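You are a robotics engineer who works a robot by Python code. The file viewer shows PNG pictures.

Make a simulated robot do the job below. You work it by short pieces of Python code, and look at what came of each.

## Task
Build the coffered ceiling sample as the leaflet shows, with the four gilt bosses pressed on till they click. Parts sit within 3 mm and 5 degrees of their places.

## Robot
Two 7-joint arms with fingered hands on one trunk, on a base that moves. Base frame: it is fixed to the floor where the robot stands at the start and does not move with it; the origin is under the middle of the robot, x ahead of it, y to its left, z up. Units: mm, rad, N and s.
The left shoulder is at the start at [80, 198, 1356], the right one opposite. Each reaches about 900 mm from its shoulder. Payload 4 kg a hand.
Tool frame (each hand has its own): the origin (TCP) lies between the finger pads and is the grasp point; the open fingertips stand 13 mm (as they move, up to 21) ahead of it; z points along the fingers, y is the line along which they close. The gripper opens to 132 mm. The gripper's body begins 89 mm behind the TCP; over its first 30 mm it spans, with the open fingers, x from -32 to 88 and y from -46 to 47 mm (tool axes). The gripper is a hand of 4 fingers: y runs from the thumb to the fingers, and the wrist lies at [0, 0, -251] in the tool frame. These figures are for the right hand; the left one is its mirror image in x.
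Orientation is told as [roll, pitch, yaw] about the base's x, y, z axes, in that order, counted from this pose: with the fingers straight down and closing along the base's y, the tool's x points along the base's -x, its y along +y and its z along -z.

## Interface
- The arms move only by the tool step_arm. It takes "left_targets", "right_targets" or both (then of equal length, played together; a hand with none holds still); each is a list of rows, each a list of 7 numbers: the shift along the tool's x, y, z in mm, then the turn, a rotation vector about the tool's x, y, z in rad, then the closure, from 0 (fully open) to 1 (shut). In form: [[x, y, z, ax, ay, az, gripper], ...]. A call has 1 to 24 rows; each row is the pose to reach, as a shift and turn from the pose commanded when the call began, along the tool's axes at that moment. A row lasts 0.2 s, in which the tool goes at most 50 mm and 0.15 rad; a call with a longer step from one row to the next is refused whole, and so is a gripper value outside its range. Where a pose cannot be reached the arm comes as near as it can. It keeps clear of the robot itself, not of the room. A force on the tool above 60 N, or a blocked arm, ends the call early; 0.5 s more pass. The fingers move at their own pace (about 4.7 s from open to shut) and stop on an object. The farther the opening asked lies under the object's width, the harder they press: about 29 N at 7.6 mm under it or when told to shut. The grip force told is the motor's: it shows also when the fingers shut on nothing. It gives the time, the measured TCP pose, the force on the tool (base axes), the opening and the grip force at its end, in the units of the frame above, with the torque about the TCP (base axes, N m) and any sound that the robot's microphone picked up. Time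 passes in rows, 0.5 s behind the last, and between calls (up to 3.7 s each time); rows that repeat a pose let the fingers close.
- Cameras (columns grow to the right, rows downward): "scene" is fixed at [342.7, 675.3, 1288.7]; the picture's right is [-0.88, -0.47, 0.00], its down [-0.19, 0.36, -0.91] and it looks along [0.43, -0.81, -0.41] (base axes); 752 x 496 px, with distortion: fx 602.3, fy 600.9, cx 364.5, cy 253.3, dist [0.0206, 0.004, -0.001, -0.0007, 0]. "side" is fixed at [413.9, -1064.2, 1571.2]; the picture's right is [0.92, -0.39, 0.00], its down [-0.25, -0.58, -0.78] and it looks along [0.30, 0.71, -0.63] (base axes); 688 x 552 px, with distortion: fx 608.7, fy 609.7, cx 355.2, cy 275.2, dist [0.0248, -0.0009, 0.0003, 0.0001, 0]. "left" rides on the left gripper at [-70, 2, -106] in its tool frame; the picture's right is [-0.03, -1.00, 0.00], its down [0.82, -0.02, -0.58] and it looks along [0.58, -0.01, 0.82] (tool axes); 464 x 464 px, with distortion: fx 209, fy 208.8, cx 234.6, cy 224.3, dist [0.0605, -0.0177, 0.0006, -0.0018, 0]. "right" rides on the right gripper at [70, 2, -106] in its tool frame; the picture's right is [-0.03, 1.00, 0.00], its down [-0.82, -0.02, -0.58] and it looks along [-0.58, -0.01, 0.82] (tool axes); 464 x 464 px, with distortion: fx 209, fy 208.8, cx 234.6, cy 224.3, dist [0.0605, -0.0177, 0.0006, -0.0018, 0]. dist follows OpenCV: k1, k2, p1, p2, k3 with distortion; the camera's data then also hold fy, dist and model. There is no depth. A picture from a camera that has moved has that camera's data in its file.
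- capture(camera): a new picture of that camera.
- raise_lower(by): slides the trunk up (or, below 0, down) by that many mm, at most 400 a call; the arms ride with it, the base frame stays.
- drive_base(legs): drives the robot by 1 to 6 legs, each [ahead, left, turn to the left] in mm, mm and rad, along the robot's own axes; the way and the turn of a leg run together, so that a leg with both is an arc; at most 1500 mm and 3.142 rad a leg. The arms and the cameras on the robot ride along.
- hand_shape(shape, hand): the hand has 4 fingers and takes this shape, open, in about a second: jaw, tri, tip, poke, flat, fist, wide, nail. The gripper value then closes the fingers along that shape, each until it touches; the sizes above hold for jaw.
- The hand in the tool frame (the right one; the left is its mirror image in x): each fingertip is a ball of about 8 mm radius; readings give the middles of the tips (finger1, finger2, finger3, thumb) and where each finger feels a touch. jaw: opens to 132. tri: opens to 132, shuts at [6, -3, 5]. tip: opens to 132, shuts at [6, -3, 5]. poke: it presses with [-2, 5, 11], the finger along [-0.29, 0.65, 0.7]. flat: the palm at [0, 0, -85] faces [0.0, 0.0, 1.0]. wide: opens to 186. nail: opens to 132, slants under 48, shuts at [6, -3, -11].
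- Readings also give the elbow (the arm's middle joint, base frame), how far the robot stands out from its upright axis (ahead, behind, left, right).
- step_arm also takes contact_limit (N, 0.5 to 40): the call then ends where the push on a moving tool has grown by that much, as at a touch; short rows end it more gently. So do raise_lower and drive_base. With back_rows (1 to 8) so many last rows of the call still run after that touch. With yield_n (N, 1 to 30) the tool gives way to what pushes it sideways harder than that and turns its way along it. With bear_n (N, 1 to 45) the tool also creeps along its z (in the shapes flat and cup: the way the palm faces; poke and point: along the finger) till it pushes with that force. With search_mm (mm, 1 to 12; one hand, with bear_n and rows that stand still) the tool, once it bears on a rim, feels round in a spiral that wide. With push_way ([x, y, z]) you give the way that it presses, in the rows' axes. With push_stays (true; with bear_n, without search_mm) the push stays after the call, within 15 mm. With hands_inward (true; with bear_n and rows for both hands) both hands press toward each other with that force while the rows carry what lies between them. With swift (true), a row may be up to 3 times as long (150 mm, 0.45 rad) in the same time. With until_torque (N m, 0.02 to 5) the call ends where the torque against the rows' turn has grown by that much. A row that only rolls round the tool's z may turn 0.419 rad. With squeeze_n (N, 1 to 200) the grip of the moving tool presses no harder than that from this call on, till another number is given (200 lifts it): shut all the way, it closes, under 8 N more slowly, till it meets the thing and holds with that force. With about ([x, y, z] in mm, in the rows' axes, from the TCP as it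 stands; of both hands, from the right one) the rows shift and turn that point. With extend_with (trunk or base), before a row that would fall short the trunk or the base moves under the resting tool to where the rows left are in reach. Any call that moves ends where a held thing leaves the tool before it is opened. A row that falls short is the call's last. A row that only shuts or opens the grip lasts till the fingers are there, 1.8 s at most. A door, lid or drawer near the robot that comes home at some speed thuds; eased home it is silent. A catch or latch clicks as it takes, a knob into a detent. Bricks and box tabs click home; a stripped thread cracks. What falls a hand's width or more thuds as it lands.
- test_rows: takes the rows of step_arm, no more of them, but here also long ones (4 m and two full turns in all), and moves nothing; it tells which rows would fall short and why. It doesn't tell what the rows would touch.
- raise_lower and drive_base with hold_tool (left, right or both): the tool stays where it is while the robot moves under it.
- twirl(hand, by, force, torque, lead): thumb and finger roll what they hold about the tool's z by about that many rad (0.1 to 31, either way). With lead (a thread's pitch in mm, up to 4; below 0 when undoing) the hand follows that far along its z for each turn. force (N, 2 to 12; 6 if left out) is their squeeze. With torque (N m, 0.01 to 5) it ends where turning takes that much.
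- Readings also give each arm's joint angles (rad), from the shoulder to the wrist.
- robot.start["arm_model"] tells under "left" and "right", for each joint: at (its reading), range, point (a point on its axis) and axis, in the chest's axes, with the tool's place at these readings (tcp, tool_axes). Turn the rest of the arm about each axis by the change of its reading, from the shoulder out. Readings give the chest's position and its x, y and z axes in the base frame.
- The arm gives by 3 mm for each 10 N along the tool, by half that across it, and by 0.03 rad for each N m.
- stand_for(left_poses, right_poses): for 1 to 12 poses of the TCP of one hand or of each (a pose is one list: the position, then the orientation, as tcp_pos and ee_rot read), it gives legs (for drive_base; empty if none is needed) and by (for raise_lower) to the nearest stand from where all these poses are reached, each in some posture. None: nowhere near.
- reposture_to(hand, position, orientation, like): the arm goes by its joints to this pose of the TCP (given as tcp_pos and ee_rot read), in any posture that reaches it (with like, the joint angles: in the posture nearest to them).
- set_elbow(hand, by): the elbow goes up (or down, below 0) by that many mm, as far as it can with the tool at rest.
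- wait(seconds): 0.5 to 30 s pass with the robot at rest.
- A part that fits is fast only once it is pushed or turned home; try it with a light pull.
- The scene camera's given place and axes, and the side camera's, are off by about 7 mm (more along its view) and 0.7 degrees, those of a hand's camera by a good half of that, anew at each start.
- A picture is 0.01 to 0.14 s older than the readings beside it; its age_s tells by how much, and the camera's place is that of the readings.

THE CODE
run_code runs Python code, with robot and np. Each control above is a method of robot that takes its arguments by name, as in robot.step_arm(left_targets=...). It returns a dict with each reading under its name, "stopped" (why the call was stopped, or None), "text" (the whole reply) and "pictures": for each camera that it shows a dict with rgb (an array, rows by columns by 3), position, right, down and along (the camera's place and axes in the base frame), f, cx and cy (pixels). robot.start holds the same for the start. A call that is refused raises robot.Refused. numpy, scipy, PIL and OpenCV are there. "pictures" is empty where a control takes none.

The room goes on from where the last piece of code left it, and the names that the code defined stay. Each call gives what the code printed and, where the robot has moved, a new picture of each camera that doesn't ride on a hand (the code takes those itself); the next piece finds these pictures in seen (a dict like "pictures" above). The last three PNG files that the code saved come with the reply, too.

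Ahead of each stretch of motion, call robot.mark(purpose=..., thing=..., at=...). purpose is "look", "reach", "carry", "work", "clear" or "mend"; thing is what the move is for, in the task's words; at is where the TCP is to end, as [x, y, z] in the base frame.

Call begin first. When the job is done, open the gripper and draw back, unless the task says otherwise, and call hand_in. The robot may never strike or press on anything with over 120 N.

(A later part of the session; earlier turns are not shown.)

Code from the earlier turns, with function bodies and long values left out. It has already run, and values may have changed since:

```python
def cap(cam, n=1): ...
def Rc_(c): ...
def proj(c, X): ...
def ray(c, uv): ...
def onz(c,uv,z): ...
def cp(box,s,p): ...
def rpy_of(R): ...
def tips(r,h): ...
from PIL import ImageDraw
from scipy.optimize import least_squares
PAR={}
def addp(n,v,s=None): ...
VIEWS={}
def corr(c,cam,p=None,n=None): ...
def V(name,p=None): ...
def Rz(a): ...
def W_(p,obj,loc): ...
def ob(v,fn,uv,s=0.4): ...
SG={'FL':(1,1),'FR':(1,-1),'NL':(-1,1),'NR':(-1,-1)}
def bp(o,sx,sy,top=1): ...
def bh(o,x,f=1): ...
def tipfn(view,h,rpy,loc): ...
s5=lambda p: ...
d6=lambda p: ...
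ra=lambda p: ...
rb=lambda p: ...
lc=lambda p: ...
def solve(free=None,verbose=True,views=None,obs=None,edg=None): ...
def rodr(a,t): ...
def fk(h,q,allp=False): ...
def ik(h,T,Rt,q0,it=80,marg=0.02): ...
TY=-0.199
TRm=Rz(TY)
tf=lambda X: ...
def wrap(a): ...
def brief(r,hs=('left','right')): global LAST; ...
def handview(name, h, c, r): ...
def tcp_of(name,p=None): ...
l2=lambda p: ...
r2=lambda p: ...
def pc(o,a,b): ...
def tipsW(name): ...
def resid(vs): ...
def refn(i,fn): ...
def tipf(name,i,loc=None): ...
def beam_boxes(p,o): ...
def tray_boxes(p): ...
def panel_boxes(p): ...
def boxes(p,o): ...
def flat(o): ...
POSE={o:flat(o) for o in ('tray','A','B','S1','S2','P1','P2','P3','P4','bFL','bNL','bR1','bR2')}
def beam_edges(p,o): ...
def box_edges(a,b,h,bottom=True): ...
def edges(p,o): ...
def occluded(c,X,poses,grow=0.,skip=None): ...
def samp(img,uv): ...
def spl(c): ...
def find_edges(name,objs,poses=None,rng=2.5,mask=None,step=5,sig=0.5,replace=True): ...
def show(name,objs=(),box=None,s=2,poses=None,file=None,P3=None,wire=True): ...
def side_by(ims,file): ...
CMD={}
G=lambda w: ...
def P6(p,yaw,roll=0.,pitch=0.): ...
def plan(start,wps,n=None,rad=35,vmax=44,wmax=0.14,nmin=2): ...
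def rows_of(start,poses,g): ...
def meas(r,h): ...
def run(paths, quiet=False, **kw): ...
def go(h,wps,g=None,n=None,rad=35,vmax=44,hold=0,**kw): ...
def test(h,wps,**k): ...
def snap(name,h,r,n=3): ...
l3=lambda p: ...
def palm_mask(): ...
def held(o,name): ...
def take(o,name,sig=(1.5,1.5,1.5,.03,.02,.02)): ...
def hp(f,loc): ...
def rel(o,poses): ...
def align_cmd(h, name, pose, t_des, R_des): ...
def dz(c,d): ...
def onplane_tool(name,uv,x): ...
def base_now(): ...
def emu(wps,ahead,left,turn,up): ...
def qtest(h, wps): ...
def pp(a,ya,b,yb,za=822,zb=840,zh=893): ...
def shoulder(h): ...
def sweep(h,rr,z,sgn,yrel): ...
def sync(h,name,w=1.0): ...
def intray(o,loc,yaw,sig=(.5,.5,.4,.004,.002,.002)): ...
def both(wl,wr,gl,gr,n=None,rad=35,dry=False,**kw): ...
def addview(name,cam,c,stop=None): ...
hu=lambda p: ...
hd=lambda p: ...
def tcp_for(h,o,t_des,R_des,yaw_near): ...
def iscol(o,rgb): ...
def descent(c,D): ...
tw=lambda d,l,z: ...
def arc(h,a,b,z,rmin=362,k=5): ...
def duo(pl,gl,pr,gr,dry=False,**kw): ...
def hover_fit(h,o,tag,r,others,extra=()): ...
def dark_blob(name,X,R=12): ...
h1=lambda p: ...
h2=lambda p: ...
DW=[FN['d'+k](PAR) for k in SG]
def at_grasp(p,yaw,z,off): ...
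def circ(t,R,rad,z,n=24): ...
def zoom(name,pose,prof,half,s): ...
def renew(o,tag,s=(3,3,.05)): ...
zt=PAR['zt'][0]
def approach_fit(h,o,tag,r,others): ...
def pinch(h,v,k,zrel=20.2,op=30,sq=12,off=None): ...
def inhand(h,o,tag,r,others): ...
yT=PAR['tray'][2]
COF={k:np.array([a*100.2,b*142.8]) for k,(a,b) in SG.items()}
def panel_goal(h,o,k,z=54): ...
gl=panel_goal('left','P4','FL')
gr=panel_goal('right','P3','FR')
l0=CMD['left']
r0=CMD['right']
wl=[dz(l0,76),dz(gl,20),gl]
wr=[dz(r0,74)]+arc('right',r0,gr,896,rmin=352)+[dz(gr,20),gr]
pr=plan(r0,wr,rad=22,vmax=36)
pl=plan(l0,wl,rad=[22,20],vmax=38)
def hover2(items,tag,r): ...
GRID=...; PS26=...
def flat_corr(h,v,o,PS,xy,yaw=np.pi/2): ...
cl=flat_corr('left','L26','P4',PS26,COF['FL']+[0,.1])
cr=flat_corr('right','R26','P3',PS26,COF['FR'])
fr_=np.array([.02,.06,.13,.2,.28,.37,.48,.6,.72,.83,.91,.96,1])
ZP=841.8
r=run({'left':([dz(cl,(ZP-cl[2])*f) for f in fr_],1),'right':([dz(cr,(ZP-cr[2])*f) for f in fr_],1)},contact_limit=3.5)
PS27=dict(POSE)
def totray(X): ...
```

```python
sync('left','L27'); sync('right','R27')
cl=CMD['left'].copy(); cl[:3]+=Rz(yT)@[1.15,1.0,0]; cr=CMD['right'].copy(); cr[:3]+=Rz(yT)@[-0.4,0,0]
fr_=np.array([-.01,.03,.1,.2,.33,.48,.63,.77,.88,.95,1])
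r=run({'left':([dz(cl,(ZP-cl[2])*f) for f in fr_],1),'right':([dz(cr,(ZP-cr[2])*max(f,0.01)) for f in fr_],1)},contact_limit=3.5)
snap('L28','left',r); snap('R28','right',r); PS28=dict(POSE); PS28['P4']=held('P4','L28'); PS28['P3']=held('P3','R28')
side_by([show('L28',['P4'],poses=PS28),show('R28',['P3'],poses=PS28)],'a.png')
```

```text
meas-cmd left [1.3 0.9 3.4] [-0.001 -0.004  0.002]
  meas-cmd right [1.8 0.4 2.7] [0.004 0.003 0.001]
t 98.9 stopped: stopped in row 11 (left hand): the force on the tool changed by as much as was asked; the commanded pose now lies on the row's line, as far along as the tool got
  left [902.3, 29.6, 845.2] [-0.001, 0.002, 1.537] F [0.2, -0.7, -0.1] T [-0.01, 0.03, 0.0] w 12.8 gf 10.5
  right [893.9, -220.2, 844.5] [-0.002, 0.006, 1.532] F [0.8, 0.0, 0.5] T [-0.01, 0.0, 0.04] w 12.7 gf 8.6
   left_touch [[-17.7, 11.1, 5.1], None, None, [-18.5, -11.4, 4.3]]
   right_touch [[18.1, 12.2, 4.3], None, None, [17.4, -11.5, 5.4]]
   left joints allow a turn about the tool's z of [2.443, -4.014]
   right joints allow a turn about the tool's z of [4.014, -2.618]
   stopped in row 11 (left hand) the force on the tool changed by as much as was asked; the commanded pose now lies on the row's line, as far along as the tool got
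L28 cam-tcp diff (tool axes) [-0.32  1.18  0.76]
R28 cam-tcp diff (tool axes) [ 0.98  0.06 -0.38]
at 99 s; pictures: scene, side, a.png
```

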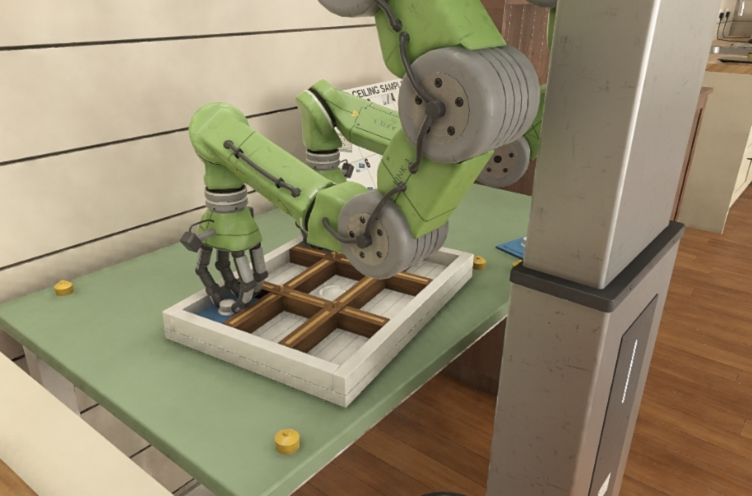

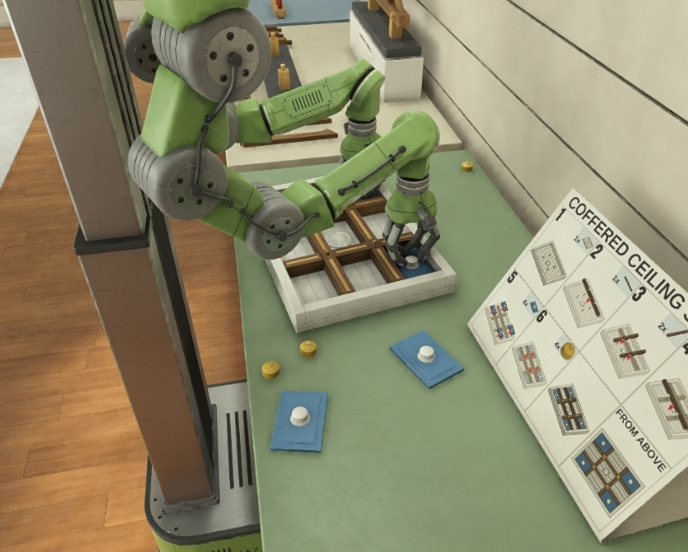

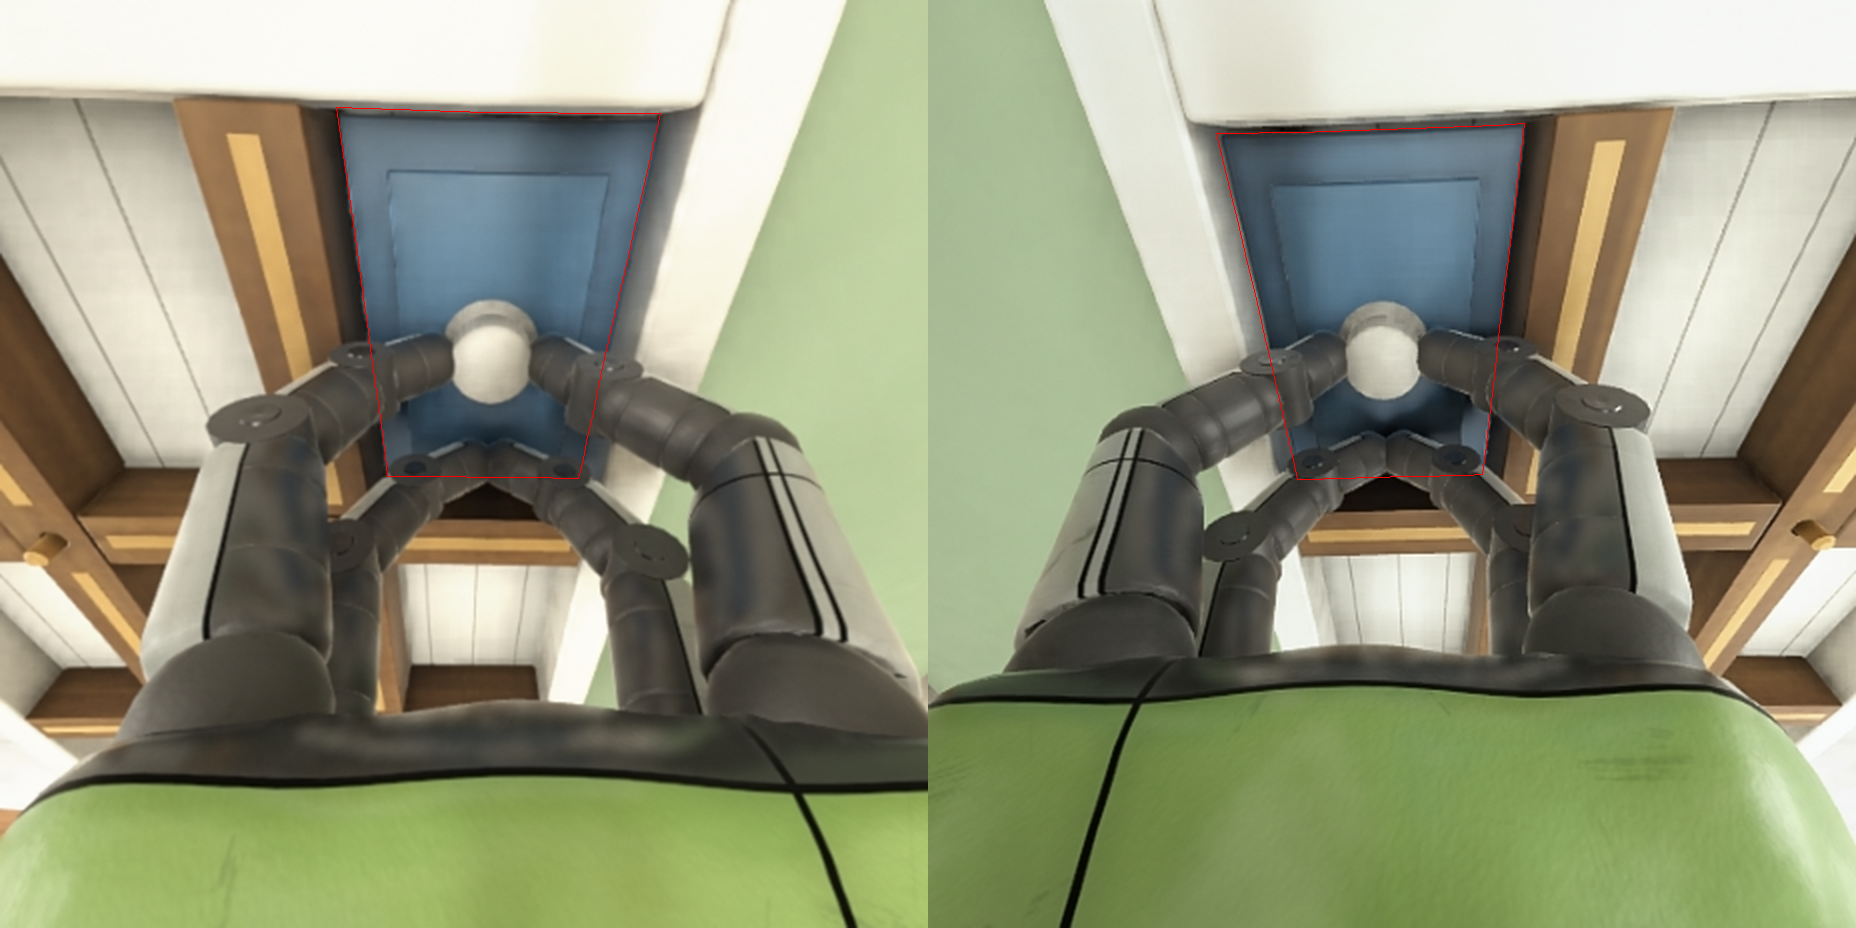

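```python
print('box',onplane_tool('R18',[(0,0)],0) if False else '')
c=V('D18'); t,Rt=tcp_of('R18'); o=(c['position']-t)@Rt; d=ray(c,[cp((390,270),5,(630,195)),cp((390,270),5,(612,280))])@Rt
for yy in (-22,-15,0): print(yy,o+d*((yy-o[1])/d[:,1])[:,None])
def wl(c,uvs):
    o=tf(c['position']); return np.array([[o[2]+d[2]/d[0]*(D-o[0]) for D in (645,655,665,675)] for d in ray(c,uvs)@TRm])
print(wl(V('S0'),[(0,269),(0,163.5),(436,80.5)])); print(wl(V('D0'),[(418,0)])); print(wl(V('L14'),[l3((1352,10)),l3((1100,585)),l3((905,1055))])); print(wl(V('R4'),[l3((1250,1002))]))
print(tf([*PAR['bFL'][:2],0]))
intray('P4',COF['FL'],np.pi/2,(.8,.8,2,.02,.02,.02)); intray('P3',COF['FR'],np.pi/2,(.8,.8,2,.02,.02,.02))
sync('left','L28'); sync('right','R28'); l0=CMD['left']; r0=CMD['right']
robot.mark(purpose='clear',thing='blue panels',at=[float(l0[0]),float(l0[1]),890])
r=run({'left':([dz(l0,-.3)],G(27.5)),'right':([dz(r0,-.3)],G(27.5))})
print(r['left_fingertips'],r['right_fingertips'])
```

```text
box 
-22 [[ -41.85   -22.    -149.92 ]
 [ -42.203  -22.    -120.957]]
-15 [[ -46.342  -15.    -142.845]
 [ -46.7    -15.    -113.477]]
0 [[ -55.968    0.    -127.684]
 [ -56.337    0.     -97.447]]
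[[ 856.268  852.03   847.792  843.553]
 [1025.751 1023.162 1020.574 1017.985]
 [1023.878 1021.272 1018.665 1016.058]]
[[1032.886 1024.018 1015.149 1006.28 ]]
[[868.781 854.489 840.197 825.906]
 [869.307 855.089 840.87  826.652]
 [872.149 858.327 844.505 830.682]]
[[857.16  852.094 847.028 841.962]]
[597.241 454.617   0.   ]
  meas-cmd left [ 0.8 -1.1  1.2] [-0.005  0.001 -0.005]
  meas-cmd right [-0.8  1.4  1.9] [-0.003 -0.002  0.003]
t 100.4 stopped: None
  left [902.5, 28.7, 845.7] [-0.006, 0.003, 1.532] F [3.2, 0.0, 5.6] T [-0.01, 0.08, -0.09] w 27.8 gf 0.0
  right [893.1, -219.3, 846.3] [-0.005, 0.004, 1.535] F [2.6, 0.8, 5.4] T [-0.01, 0.05, 0.14] w 28.5 gf 0.1
   left_touch [[-18.2, 39.7, -1.8], [17.9, 40.5, -1.9], [17.8, -36.8, -1.7], None]
   right_touch [[18.0, 40.6, -1.4], None, [-18.2, -38.1, -2.3], None]
   left joints allow a turn about the tool's z of [2.443, -4.014]
   right joints allow a turn about the tool's z of [4.014, -2.618]
[[-18.2, 21.9, 3.9], [17.5, 20.7, 5.0], [18.4, -19.0, 3.6], [-18.4, -21.8, 4.8]] [[18.0, 24.1, 4.0], [-18.1, 21.3, 5.1], [-18.3, -18.0, 4.4], [18.4, -22.0, 5.1]]
at 100 s; pictures: scene, side
```

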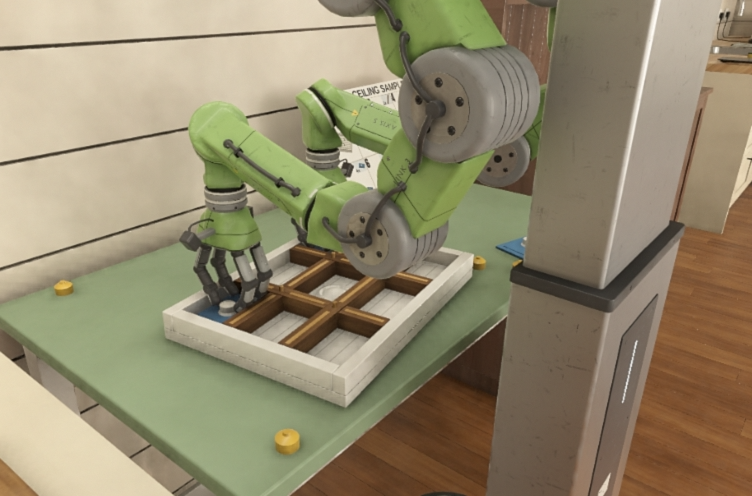

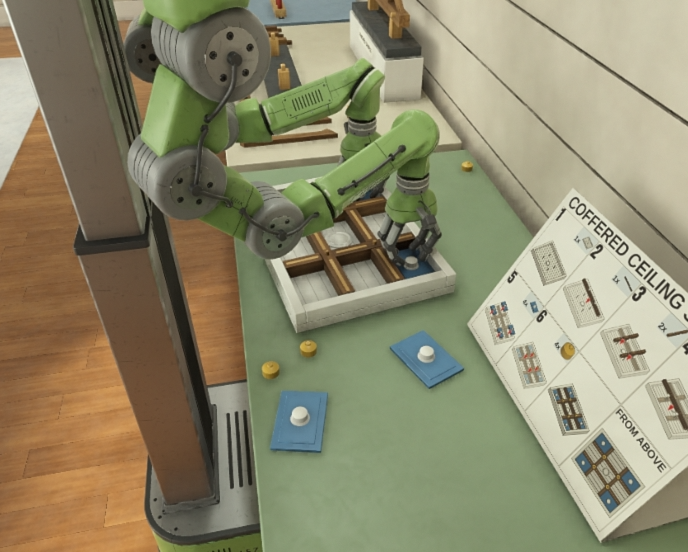

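```python
bF=PAR['bFL']; l0=CMD['left']; r0=CMD['right']; ybF=np.pi+TY
hv=np.r_[bF[:2],848]-TRm@[12,0,0]
wl=[dz(l0,50),P6([*(hv-TRm@[25,0,0])[:2],890],ybF),P6(hv,ybF)]; wr=[dz(r0,52),P6(tw(300,-58,897),1.72)]
pl=plan(l0,wl,rad=[14,25]); pr=plan(r0,wr,n=10,rad=14)
gl_=np.where(pl[:,2]-l0[2]>25,G(33),G(27.5)); gl_[np.argmax(gl_<G(28)):]=G(33); gr_=np.where(pr[:,2]-r0[2]>25,G(33),G(27.5))
robot.mark(purpose='reach',thing='far gilt boss',at=[float(bF[0]),float(bF[1]),816])
r=duo(pl,gl_,pr,gr_)
if r:
    snap('L30','left',r,5); snap('R30','right',r); addview('S30','scene',cap('scene',4)); addview('D30','side',cap('side',4))
    side_by([show('L30',[],P3=[W_(PAR,'bFL',[0,0,19.5])]),zoom('L30',POSE['bFL'](PAR),[(14.5,0),(14.5,12),(4,19.5)],40,11.6)],'a.png')
    side_by([show('S30',['P3','P4'],(0,100,400,350),s=2.6),show('D30',['P3','P4'],(330,30,530,300),s=3.4)],'b.png')
```

```text
14 every row is in reach
left 
  meas-cmd left [-0.1 -0.4 -0.1] [ 0.002 -0.001 -0.001]
  meas-cmd right [-2.2  1.1 -0.8] [-0.002 -0.001  0.002]
t 103.8 stopped: None
  left [1210.5, 94.5, 847.9] [0.002, -0.001, 2.942] F [1.3, -0.2, 0.5] T [0.01, -0.02, 0.01] w 33.4 gf 0.1
  right [827.4, -350.1, 896.2] [-0.002, -0.001, 1.722] F [-0.3, 0.2, -0.4] T [-0.01, -0.02, -0.04] w 32.7 gf 0.0
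   left joints allow a turn about the tool's z of [3.84, -2.269]
   right joints allow a turn about the tool's z of [4.538, -1.745]
L30 cam-tcp diff (tool axes) [-0.11  0.13  1.47]
R30 cam-tcp diff (tool axes) [ 0.1   1.71 -1.08]
at 104 s; pictures: scene, side, a.png, b.png
```

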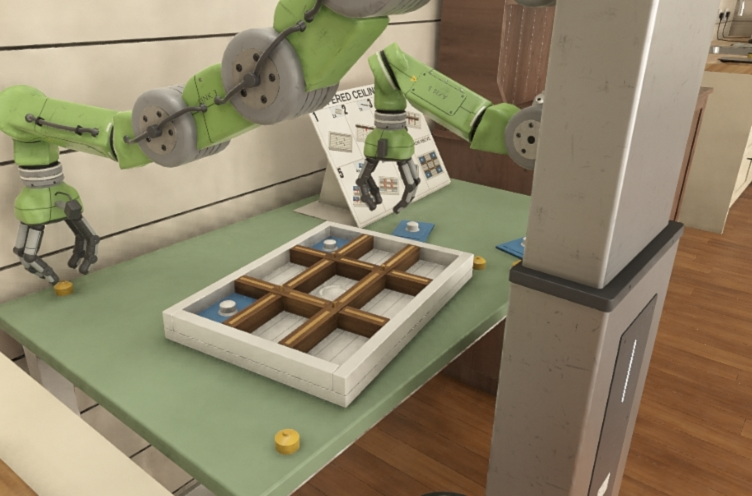

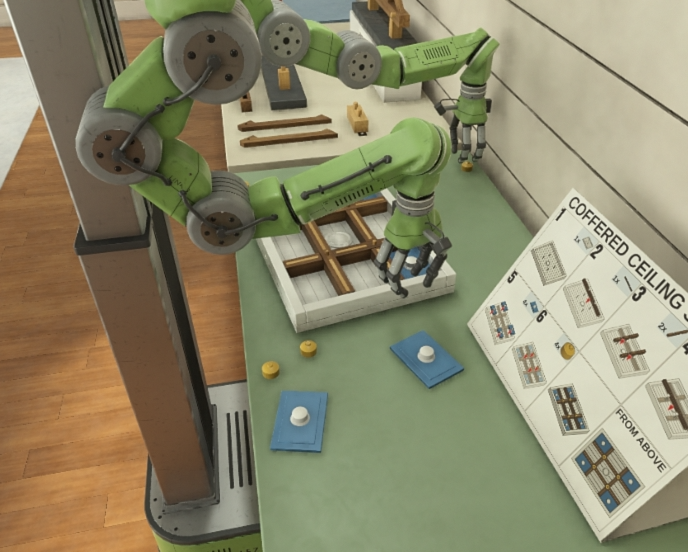

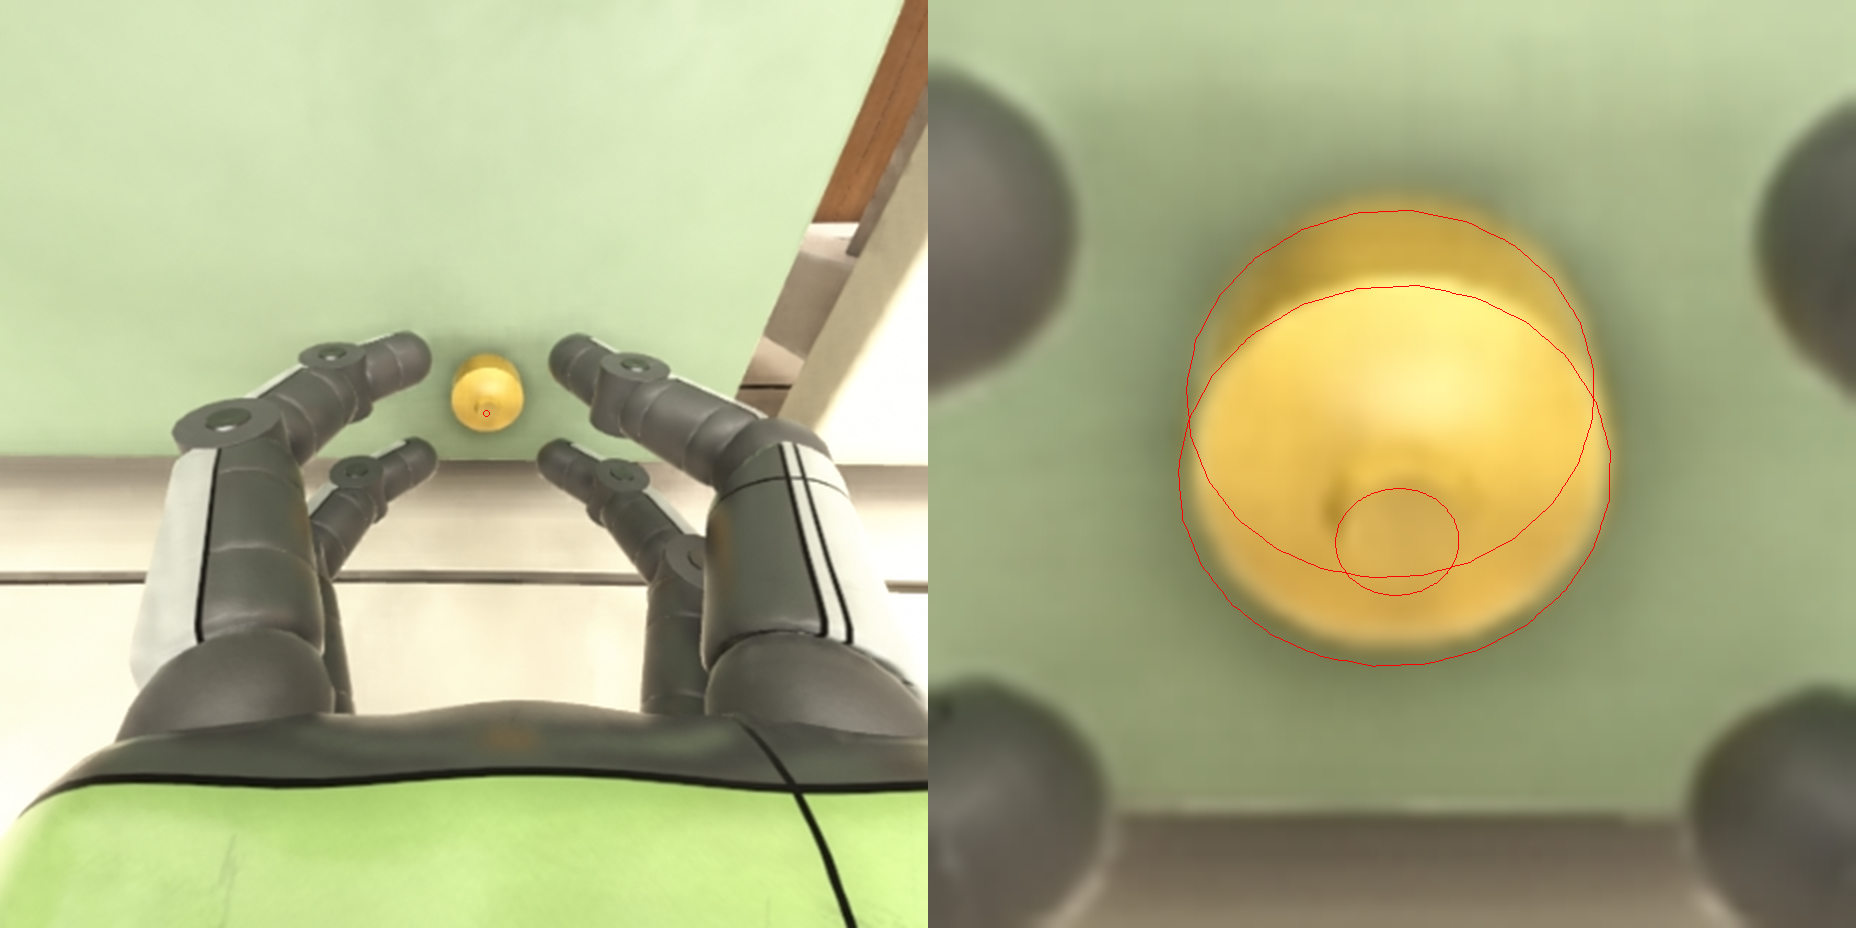

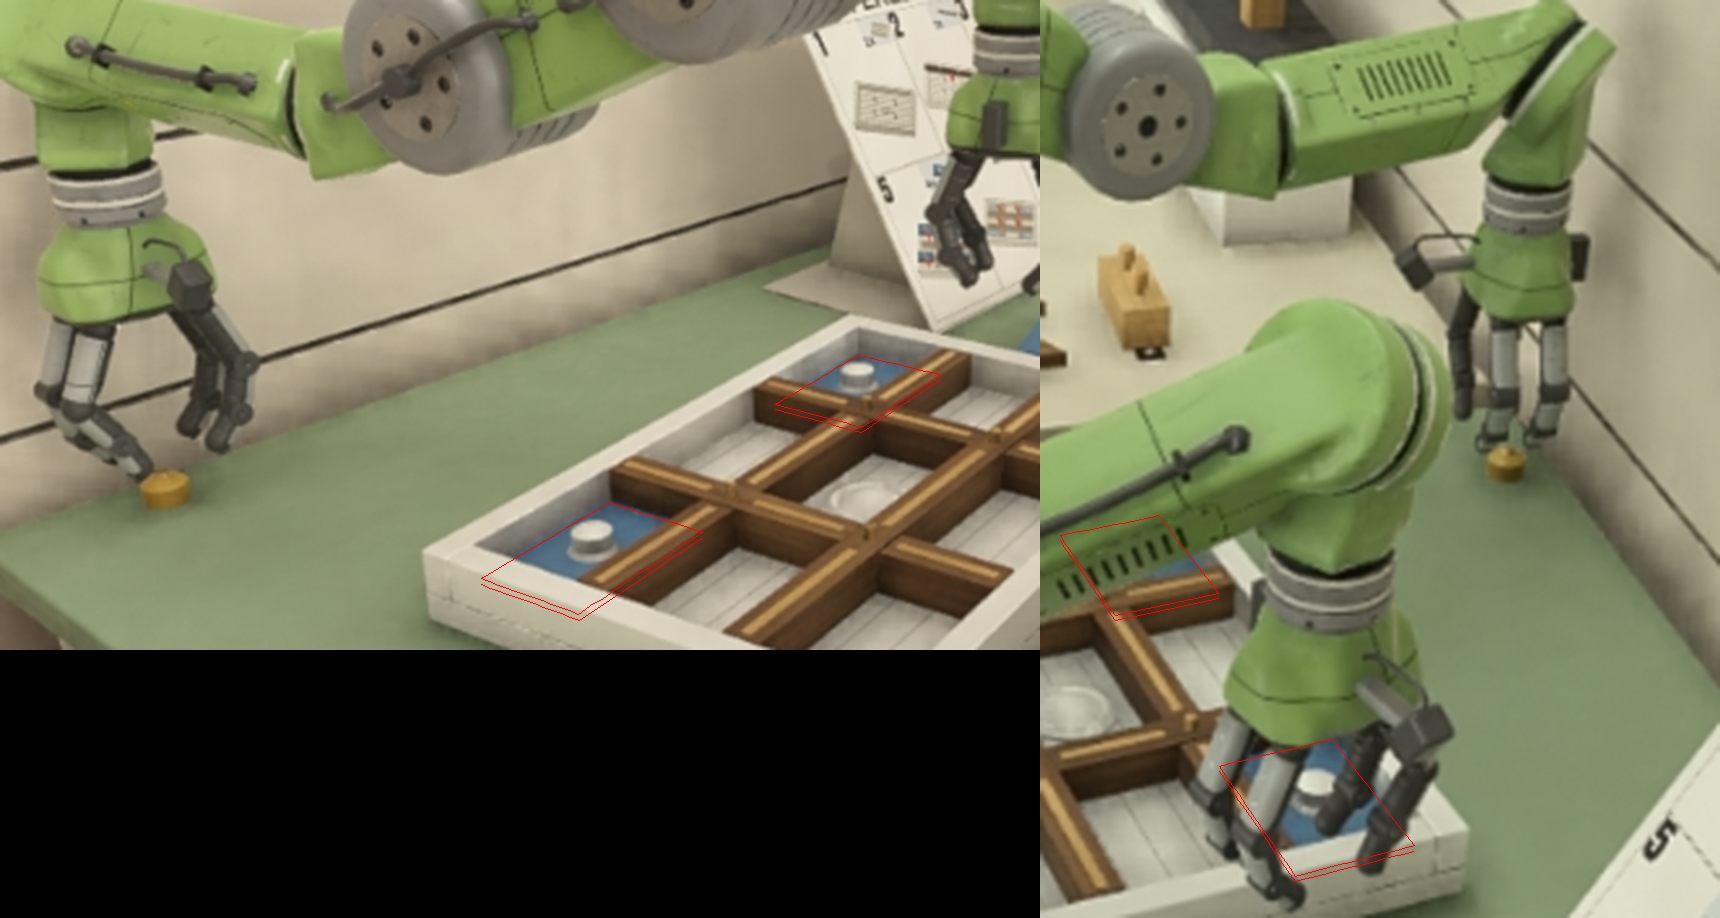

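```python
c=V('D30'); t,Rt=tcp_of('L30'); o=(c['position']-t)@Rt; d=ray(c,[(499,43),(491,99)])@Rt
for yy in (20,0,-20): print(yy,(o+d*((yy-o[1])/d[:,1])[:,None]).round(0).tolist())
from scipy.spatial import ConvexHull
BR=[14.0,12.0]
def gold(rgb): return (rgb[...,0]-rgb[...,2])/(rgb.sum(-1)/3+1)
def boss_outline(name,pose,rng=5,thr=0.45,greenonly=False):
    c=V(name); img=spl(VIEWS[name][1]); t,R=pose
    uv=proj(c,np.r_[circ(t,R,BR[0],0,60),circ(t,R,BR[0],BR[1],60),circ(t,R,4,19.5,20)]); H=ConvexHull(uv); P=uv[H.vertices]; cen=P.mean(0)
    a=np.linspace(0,2*np.pi,72,endpoint=False); n=np.c_[np.cos(a),np.sin(a)]; den=n@H.equations[:,:2].T; num=-(H.equations[:,:2]@cen+H.equations[:,2])
    rad=np.where(den>1e-6,num/np.where(den>1e-6,den,1),1e9).min(1); ds=np.arange(-rng-3,rng+3.01,.1)
    pr=samp(img,cen+n[:,None]*(rad[:,None]+ds)[...,None]); g=np.linalg.norm(pr[:,10:]-pr[:,:-10],axis=2)[:,25:-25]
    gg=gold(pr); gd=(gg[:,:-10]-gg[:,10:])[:,25:-25]; k=(gd*g).argmax(1); ar=np.arange(72); ins=pr[ar,k+30-22]; outs=pr[ar,k+30+28]
    ok=(k>0)&(k<g.shape[1]-1)&(gold(ins)>thr)&(gold(ins)-gold(outs)>0.25)
    if greenonly: ok&=(outs[:,1]>outs[:,0]*1.0)&(outs[:,1]>outs[:,2]*1.2)
    return (cen+n*(rad+ds[k+30])[:,None])[ok]
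def boss_fit(name,pose,pts,fitr=False,Rm=np.eye(3)):
    c=V(name); t,R=pose
    def res(x):
        tt=t+Rm@np.r_[x[:2],0]; rr=x[2] if fitr else BR[0]
        uv=proj(c,np.r_[circ(tt,R,rr,0,60),circ(tt,R,rr,BR[1],60),circ(tt,R,4,19.5,20)]); E=ConvexHull(uv).equations
        return (pts@E[:,:2].T+E[:,2]).max(1)
    s=least_squares(res,[0.01,0.01,BR[0]] if fitr else [0.01,0.01],loss='soft_l1',f_scale=.3,diff_step=None)
    print(name,'shift',s.x.round(2),'n',len(pts),'rms',np.sqrt(np.mean(s.fun**2)).round(2)); return t+Rm@np.r_[s.x[:2],0]
def zoomp(name,pose,pts,half=40,s=11.6):
    im=zoom(name,pose,[(BR[0],0),(BR[0],BR[1]),(4,19.5)],half,s); t,R=pose; u=proj(V(name),t+R@[0,0,10])[0].round().astype(int)-half; d=ImageDraw.Draw(im)
    for q in (pts-u+.5)*s-.5: d.ellipse([q[0]-2,q[1]-2,q[0]+2,q[1]+2],fill=(0,0,255))
    return im
pz=POSE['bFL'](PAR); q=boss_outline('L30',pz); boss_fit('L30',pz,q,True); tb=boss_fit('L30',pz,q); print(tb,(tb-t)@Rt)
zoomp('L30',(tb,pz[1]),q).save('a.png')
```

```text
20 [[41.0, 20.0, -272.0], [42.0, 20.0, -145.0]]
0 [[50.0, 0.0, -265.0], [51.0, 0.0, -136.0]]
-20 [[59.0, -20.0, -258.0], [60.0, -20.0, -127.0]]
L30 shift [-0.97  0.56 14.09] n 72 rms 0.29
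L30 shift [-0.97  0.57] n 72 rms 0.3
[1221.358   93.147  801.665] [11.014 -0.983 45.485]
at 104 s; pictures: a.png
```

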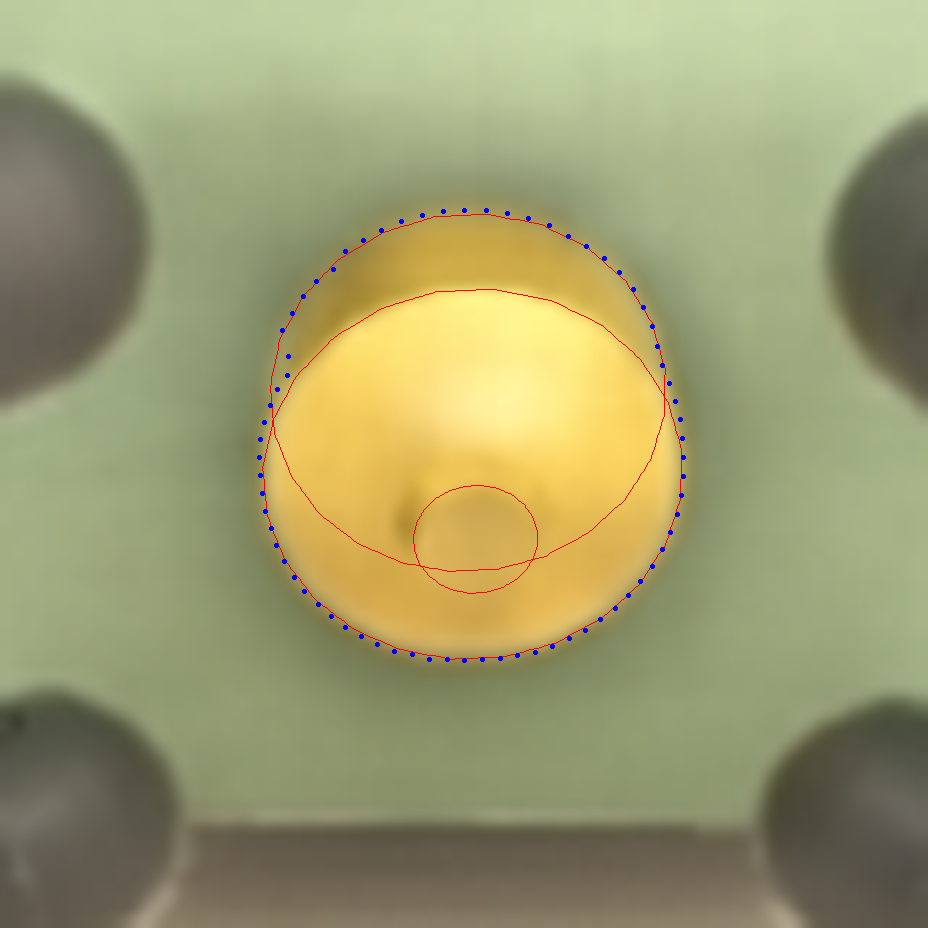

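```python
def cage(h,v,tb,z=816.7,guard=True,sq=22):
    sync(h,v); c=CMD[h]; g=c.copy(); g[:3]=[tb[0],tb[1],z]; g[3:5]=0
    ps=plan(c,[dz(g,(c[2]-g[2])*0.75),g],n=5,rad=5)
    if guard:
        r=run({h:(ps,G(24))},contact_limit=5)
        if r['stopped']: return r
        r=run({h:([g,g],1)},squeeze_n=sq)
    else: r=run({h:(np.r_[ps,[g,g]],[G(24)]*len(ps)+[1,1])},squeeze_n=sq)
    print(r[h+'_fingertips']); return r
r=cage('left','L30',tb)
snap('L31','left',r,5); addview('S31','scene',cap('scene',4))
side_by([zoom('L31',(tb,np.eye(3)),[(14,0),(14,12),(4,19.5)],50,9),zoom('S31',(tb,np.eye(3)),[(14,0)],40,11)],'a.png')
```

```text
meas-cmd left [ 1.   1.3 -0.4] [0.003 0.002 0.   ]
t 105.7 stopped: None
  left [1222.4, 94.4, 816.3] [0.003, 0.002, 2.942] F [-0.4, 0.0, -0.7] T [0.01, 0.01, -0.01] w 23.8 gf 0.0
   left joints allow a turn about the tool's z of [3.84, -2.094]
  meas-cmd left [ 0.7  1.3 -0.7] [0.003 0.002 0.   ]
t 107.3 stopped: None
  left [1222.1, 94.4, 816.0] [0.003, 0.002, 2.942] F [0.2, -0.3, 0.0] T [0.0, -0.01, 0.0] w 0.1 gf 21.7
   left_mean force [-0.04, 0.08, 0.13]
   right_mean force [-0.04, -0.13, -0.04]
   left joints allow a turn about the tool's z of [3.84, -2.094]
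[[-17.2, 5.9, 3.7], [18.2, 5.1, 4.0], [18.1, -4.7, 3.4], [-20.1, -0.5, 3.7]]
L31 cam-tcp diff (tool axes) [-0.31 -0.27  0.16]
at 107 s; pictures: scene, side, a.png
```

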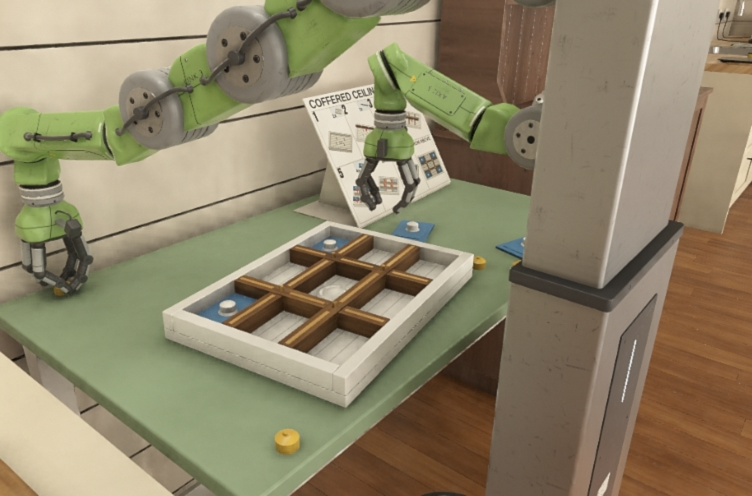

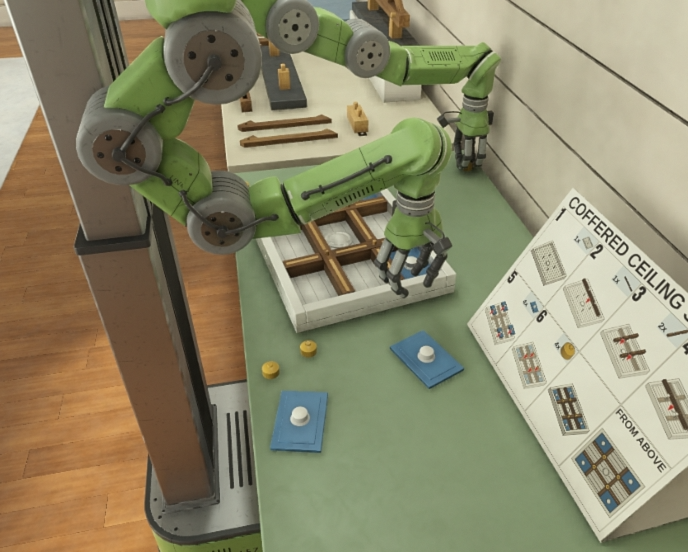

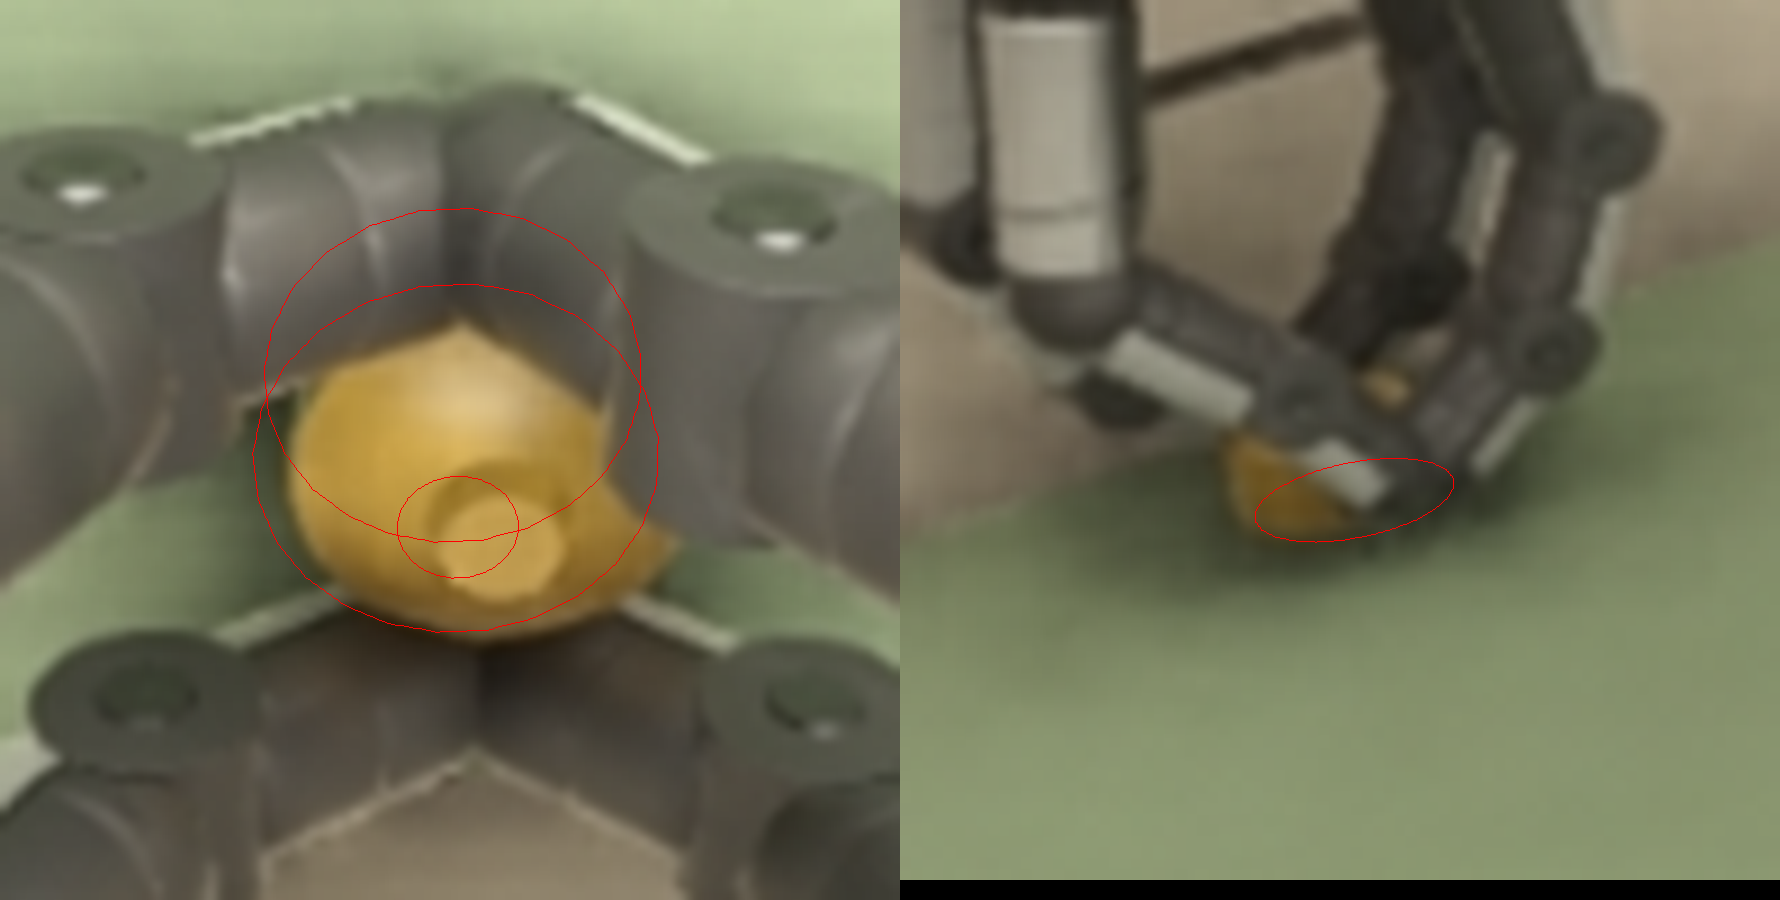

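```python
robot.mark(purpose='mend',thing='far gilt boss',at=[float(tb[0]-17),float(tb[1]+6),816])
r=run({'left':([dz(CMD['left'],0)],G(38))}); print(r['left_fingertips'])
snap('L32','left',r,5)
def locate_boss(v,t0,R=np.eye(3),**k):
    for rng in (7,4,3):
        q=boss_outline(v,(t0,R),rng,**k); t0=boss_fit(v,(t0,R),q)
    t,Rt=tcp_of(v); print('boss',t0,'in tool',(t0-t)@Rt); return t0,zoomp(v,(t0,R),q,50,9)
tb,im=locate_boss('L32',tb+[1.5,2,0]); im.save('a.png')
```

```text
meas-cmd left [ 0.6  1.4 -0.8] [0.003 0.    0.   ]
t 108.6 stopped: None
  left [1222.0, 94.5, 815.9] [0.003, 0.0, 2.942] F [-0.3, -0.3, -0.3] T [-0.01, -0.05, -0.01] w 28.7 gf 14.6
   left_mean force [0.25, -0.06, 0.23]
   left_touch [None, None, [13.5, -9.5, -0.4], [-13.7, -13.5, 0.4]]
   right_mean force [-0.12, -0.06, 0.09]
   left joints allow a turn about the tool's z of [3.84, -2.094]
[[-18.1, 8.2, -0.9], [18.1, 6.7, -2.1], [17.9, -10.5, -1.7], [-18.4, -16.7, 1.0]]
L32 cam-tcp diff (tool axes) [-0.52 -0.27  0.3 ]
L32 shift [ 2.69 10.57] n 15 rms 0.91
L32 shift [0.95 0.9 ] n 66 rms 1.54
L32 shift [-0.02  0.22] n 64 rms 1.33
boss [1226.48   106.837  801.665] in tool [  2.205 -12.886  14.043]
at 109 s; pictures: scene, side, a.png
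```

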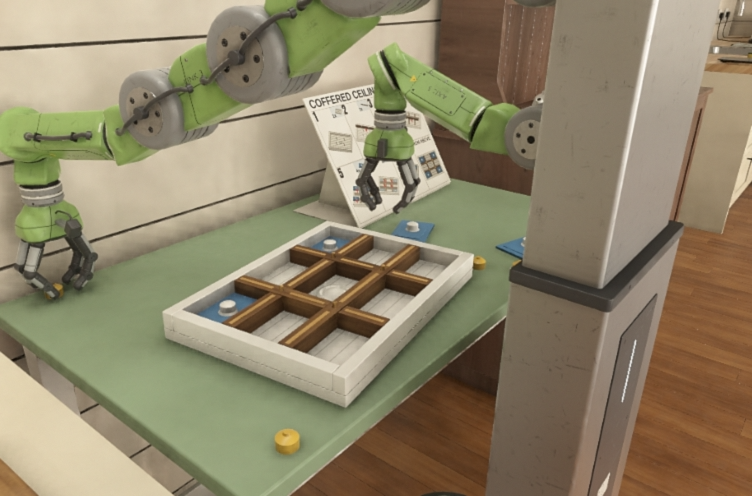

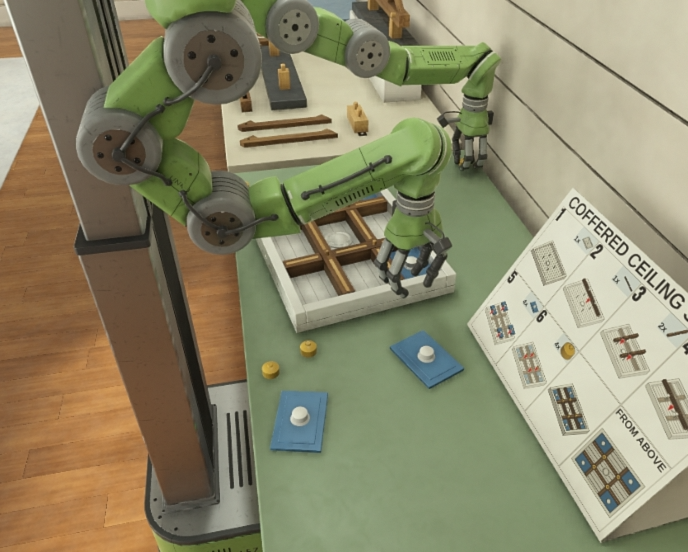

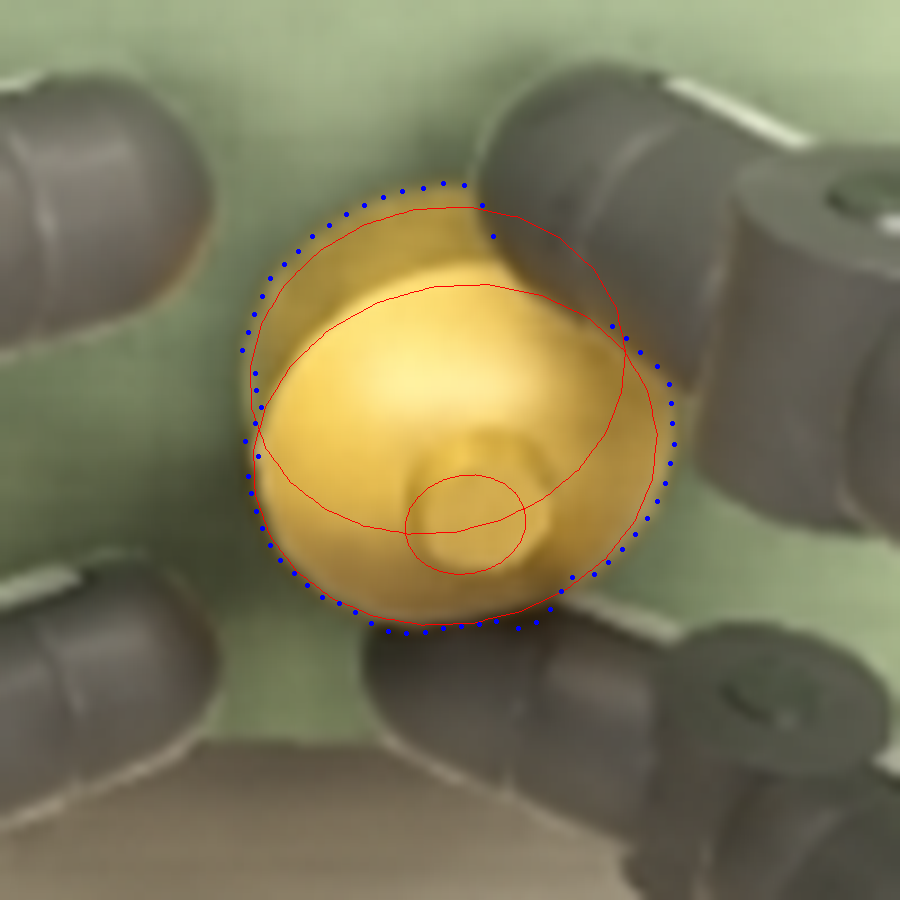

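```python
r=robot.wait(seconds=0.5); brief(r,['left']); print(r['left_fingertips'])
snap('L33','left',r,5); addview('S33','scene',cap('scene',6)); addview('D33','side',cap('side',6))
show('L33',[],s=3,file='a.png',P3=tipsW('L33'))
side_by([zoom('S33',(tb,np.eye(3)),[(14,0)],45,10),zoom('D33',(tb,np.eye(3)),[(14,0)],30,15)],'b.png')
```

```text
t 109.1 stopped: None
  left [1222.0, 94.4, 816.0] [0.003, 0.002, 2.942] F [-0.4, -0.3, 0.9] T [-0.04, -0.02, -0.01] w 27.4 gf 3.2
   left_mean force [0.34, -0.25, 0.19]
   left_touch [None, None, [13.4, -12.8, 1.9], [-14.2, -16.8, 3.1]]
   right_mean force [0.08, 0.43, -0.21]
[[-18.1, 14.3, 1.3], [18.7, 14.3, 2.0], [17.8, -13.0, 2.3], [-18.4, -18.9, 3.2]]
L33 cam-tcp diff (tool axes) [-0.31 -0.27  0.16]
at 109 s; pictures: scene, side, a.png, b.png
```

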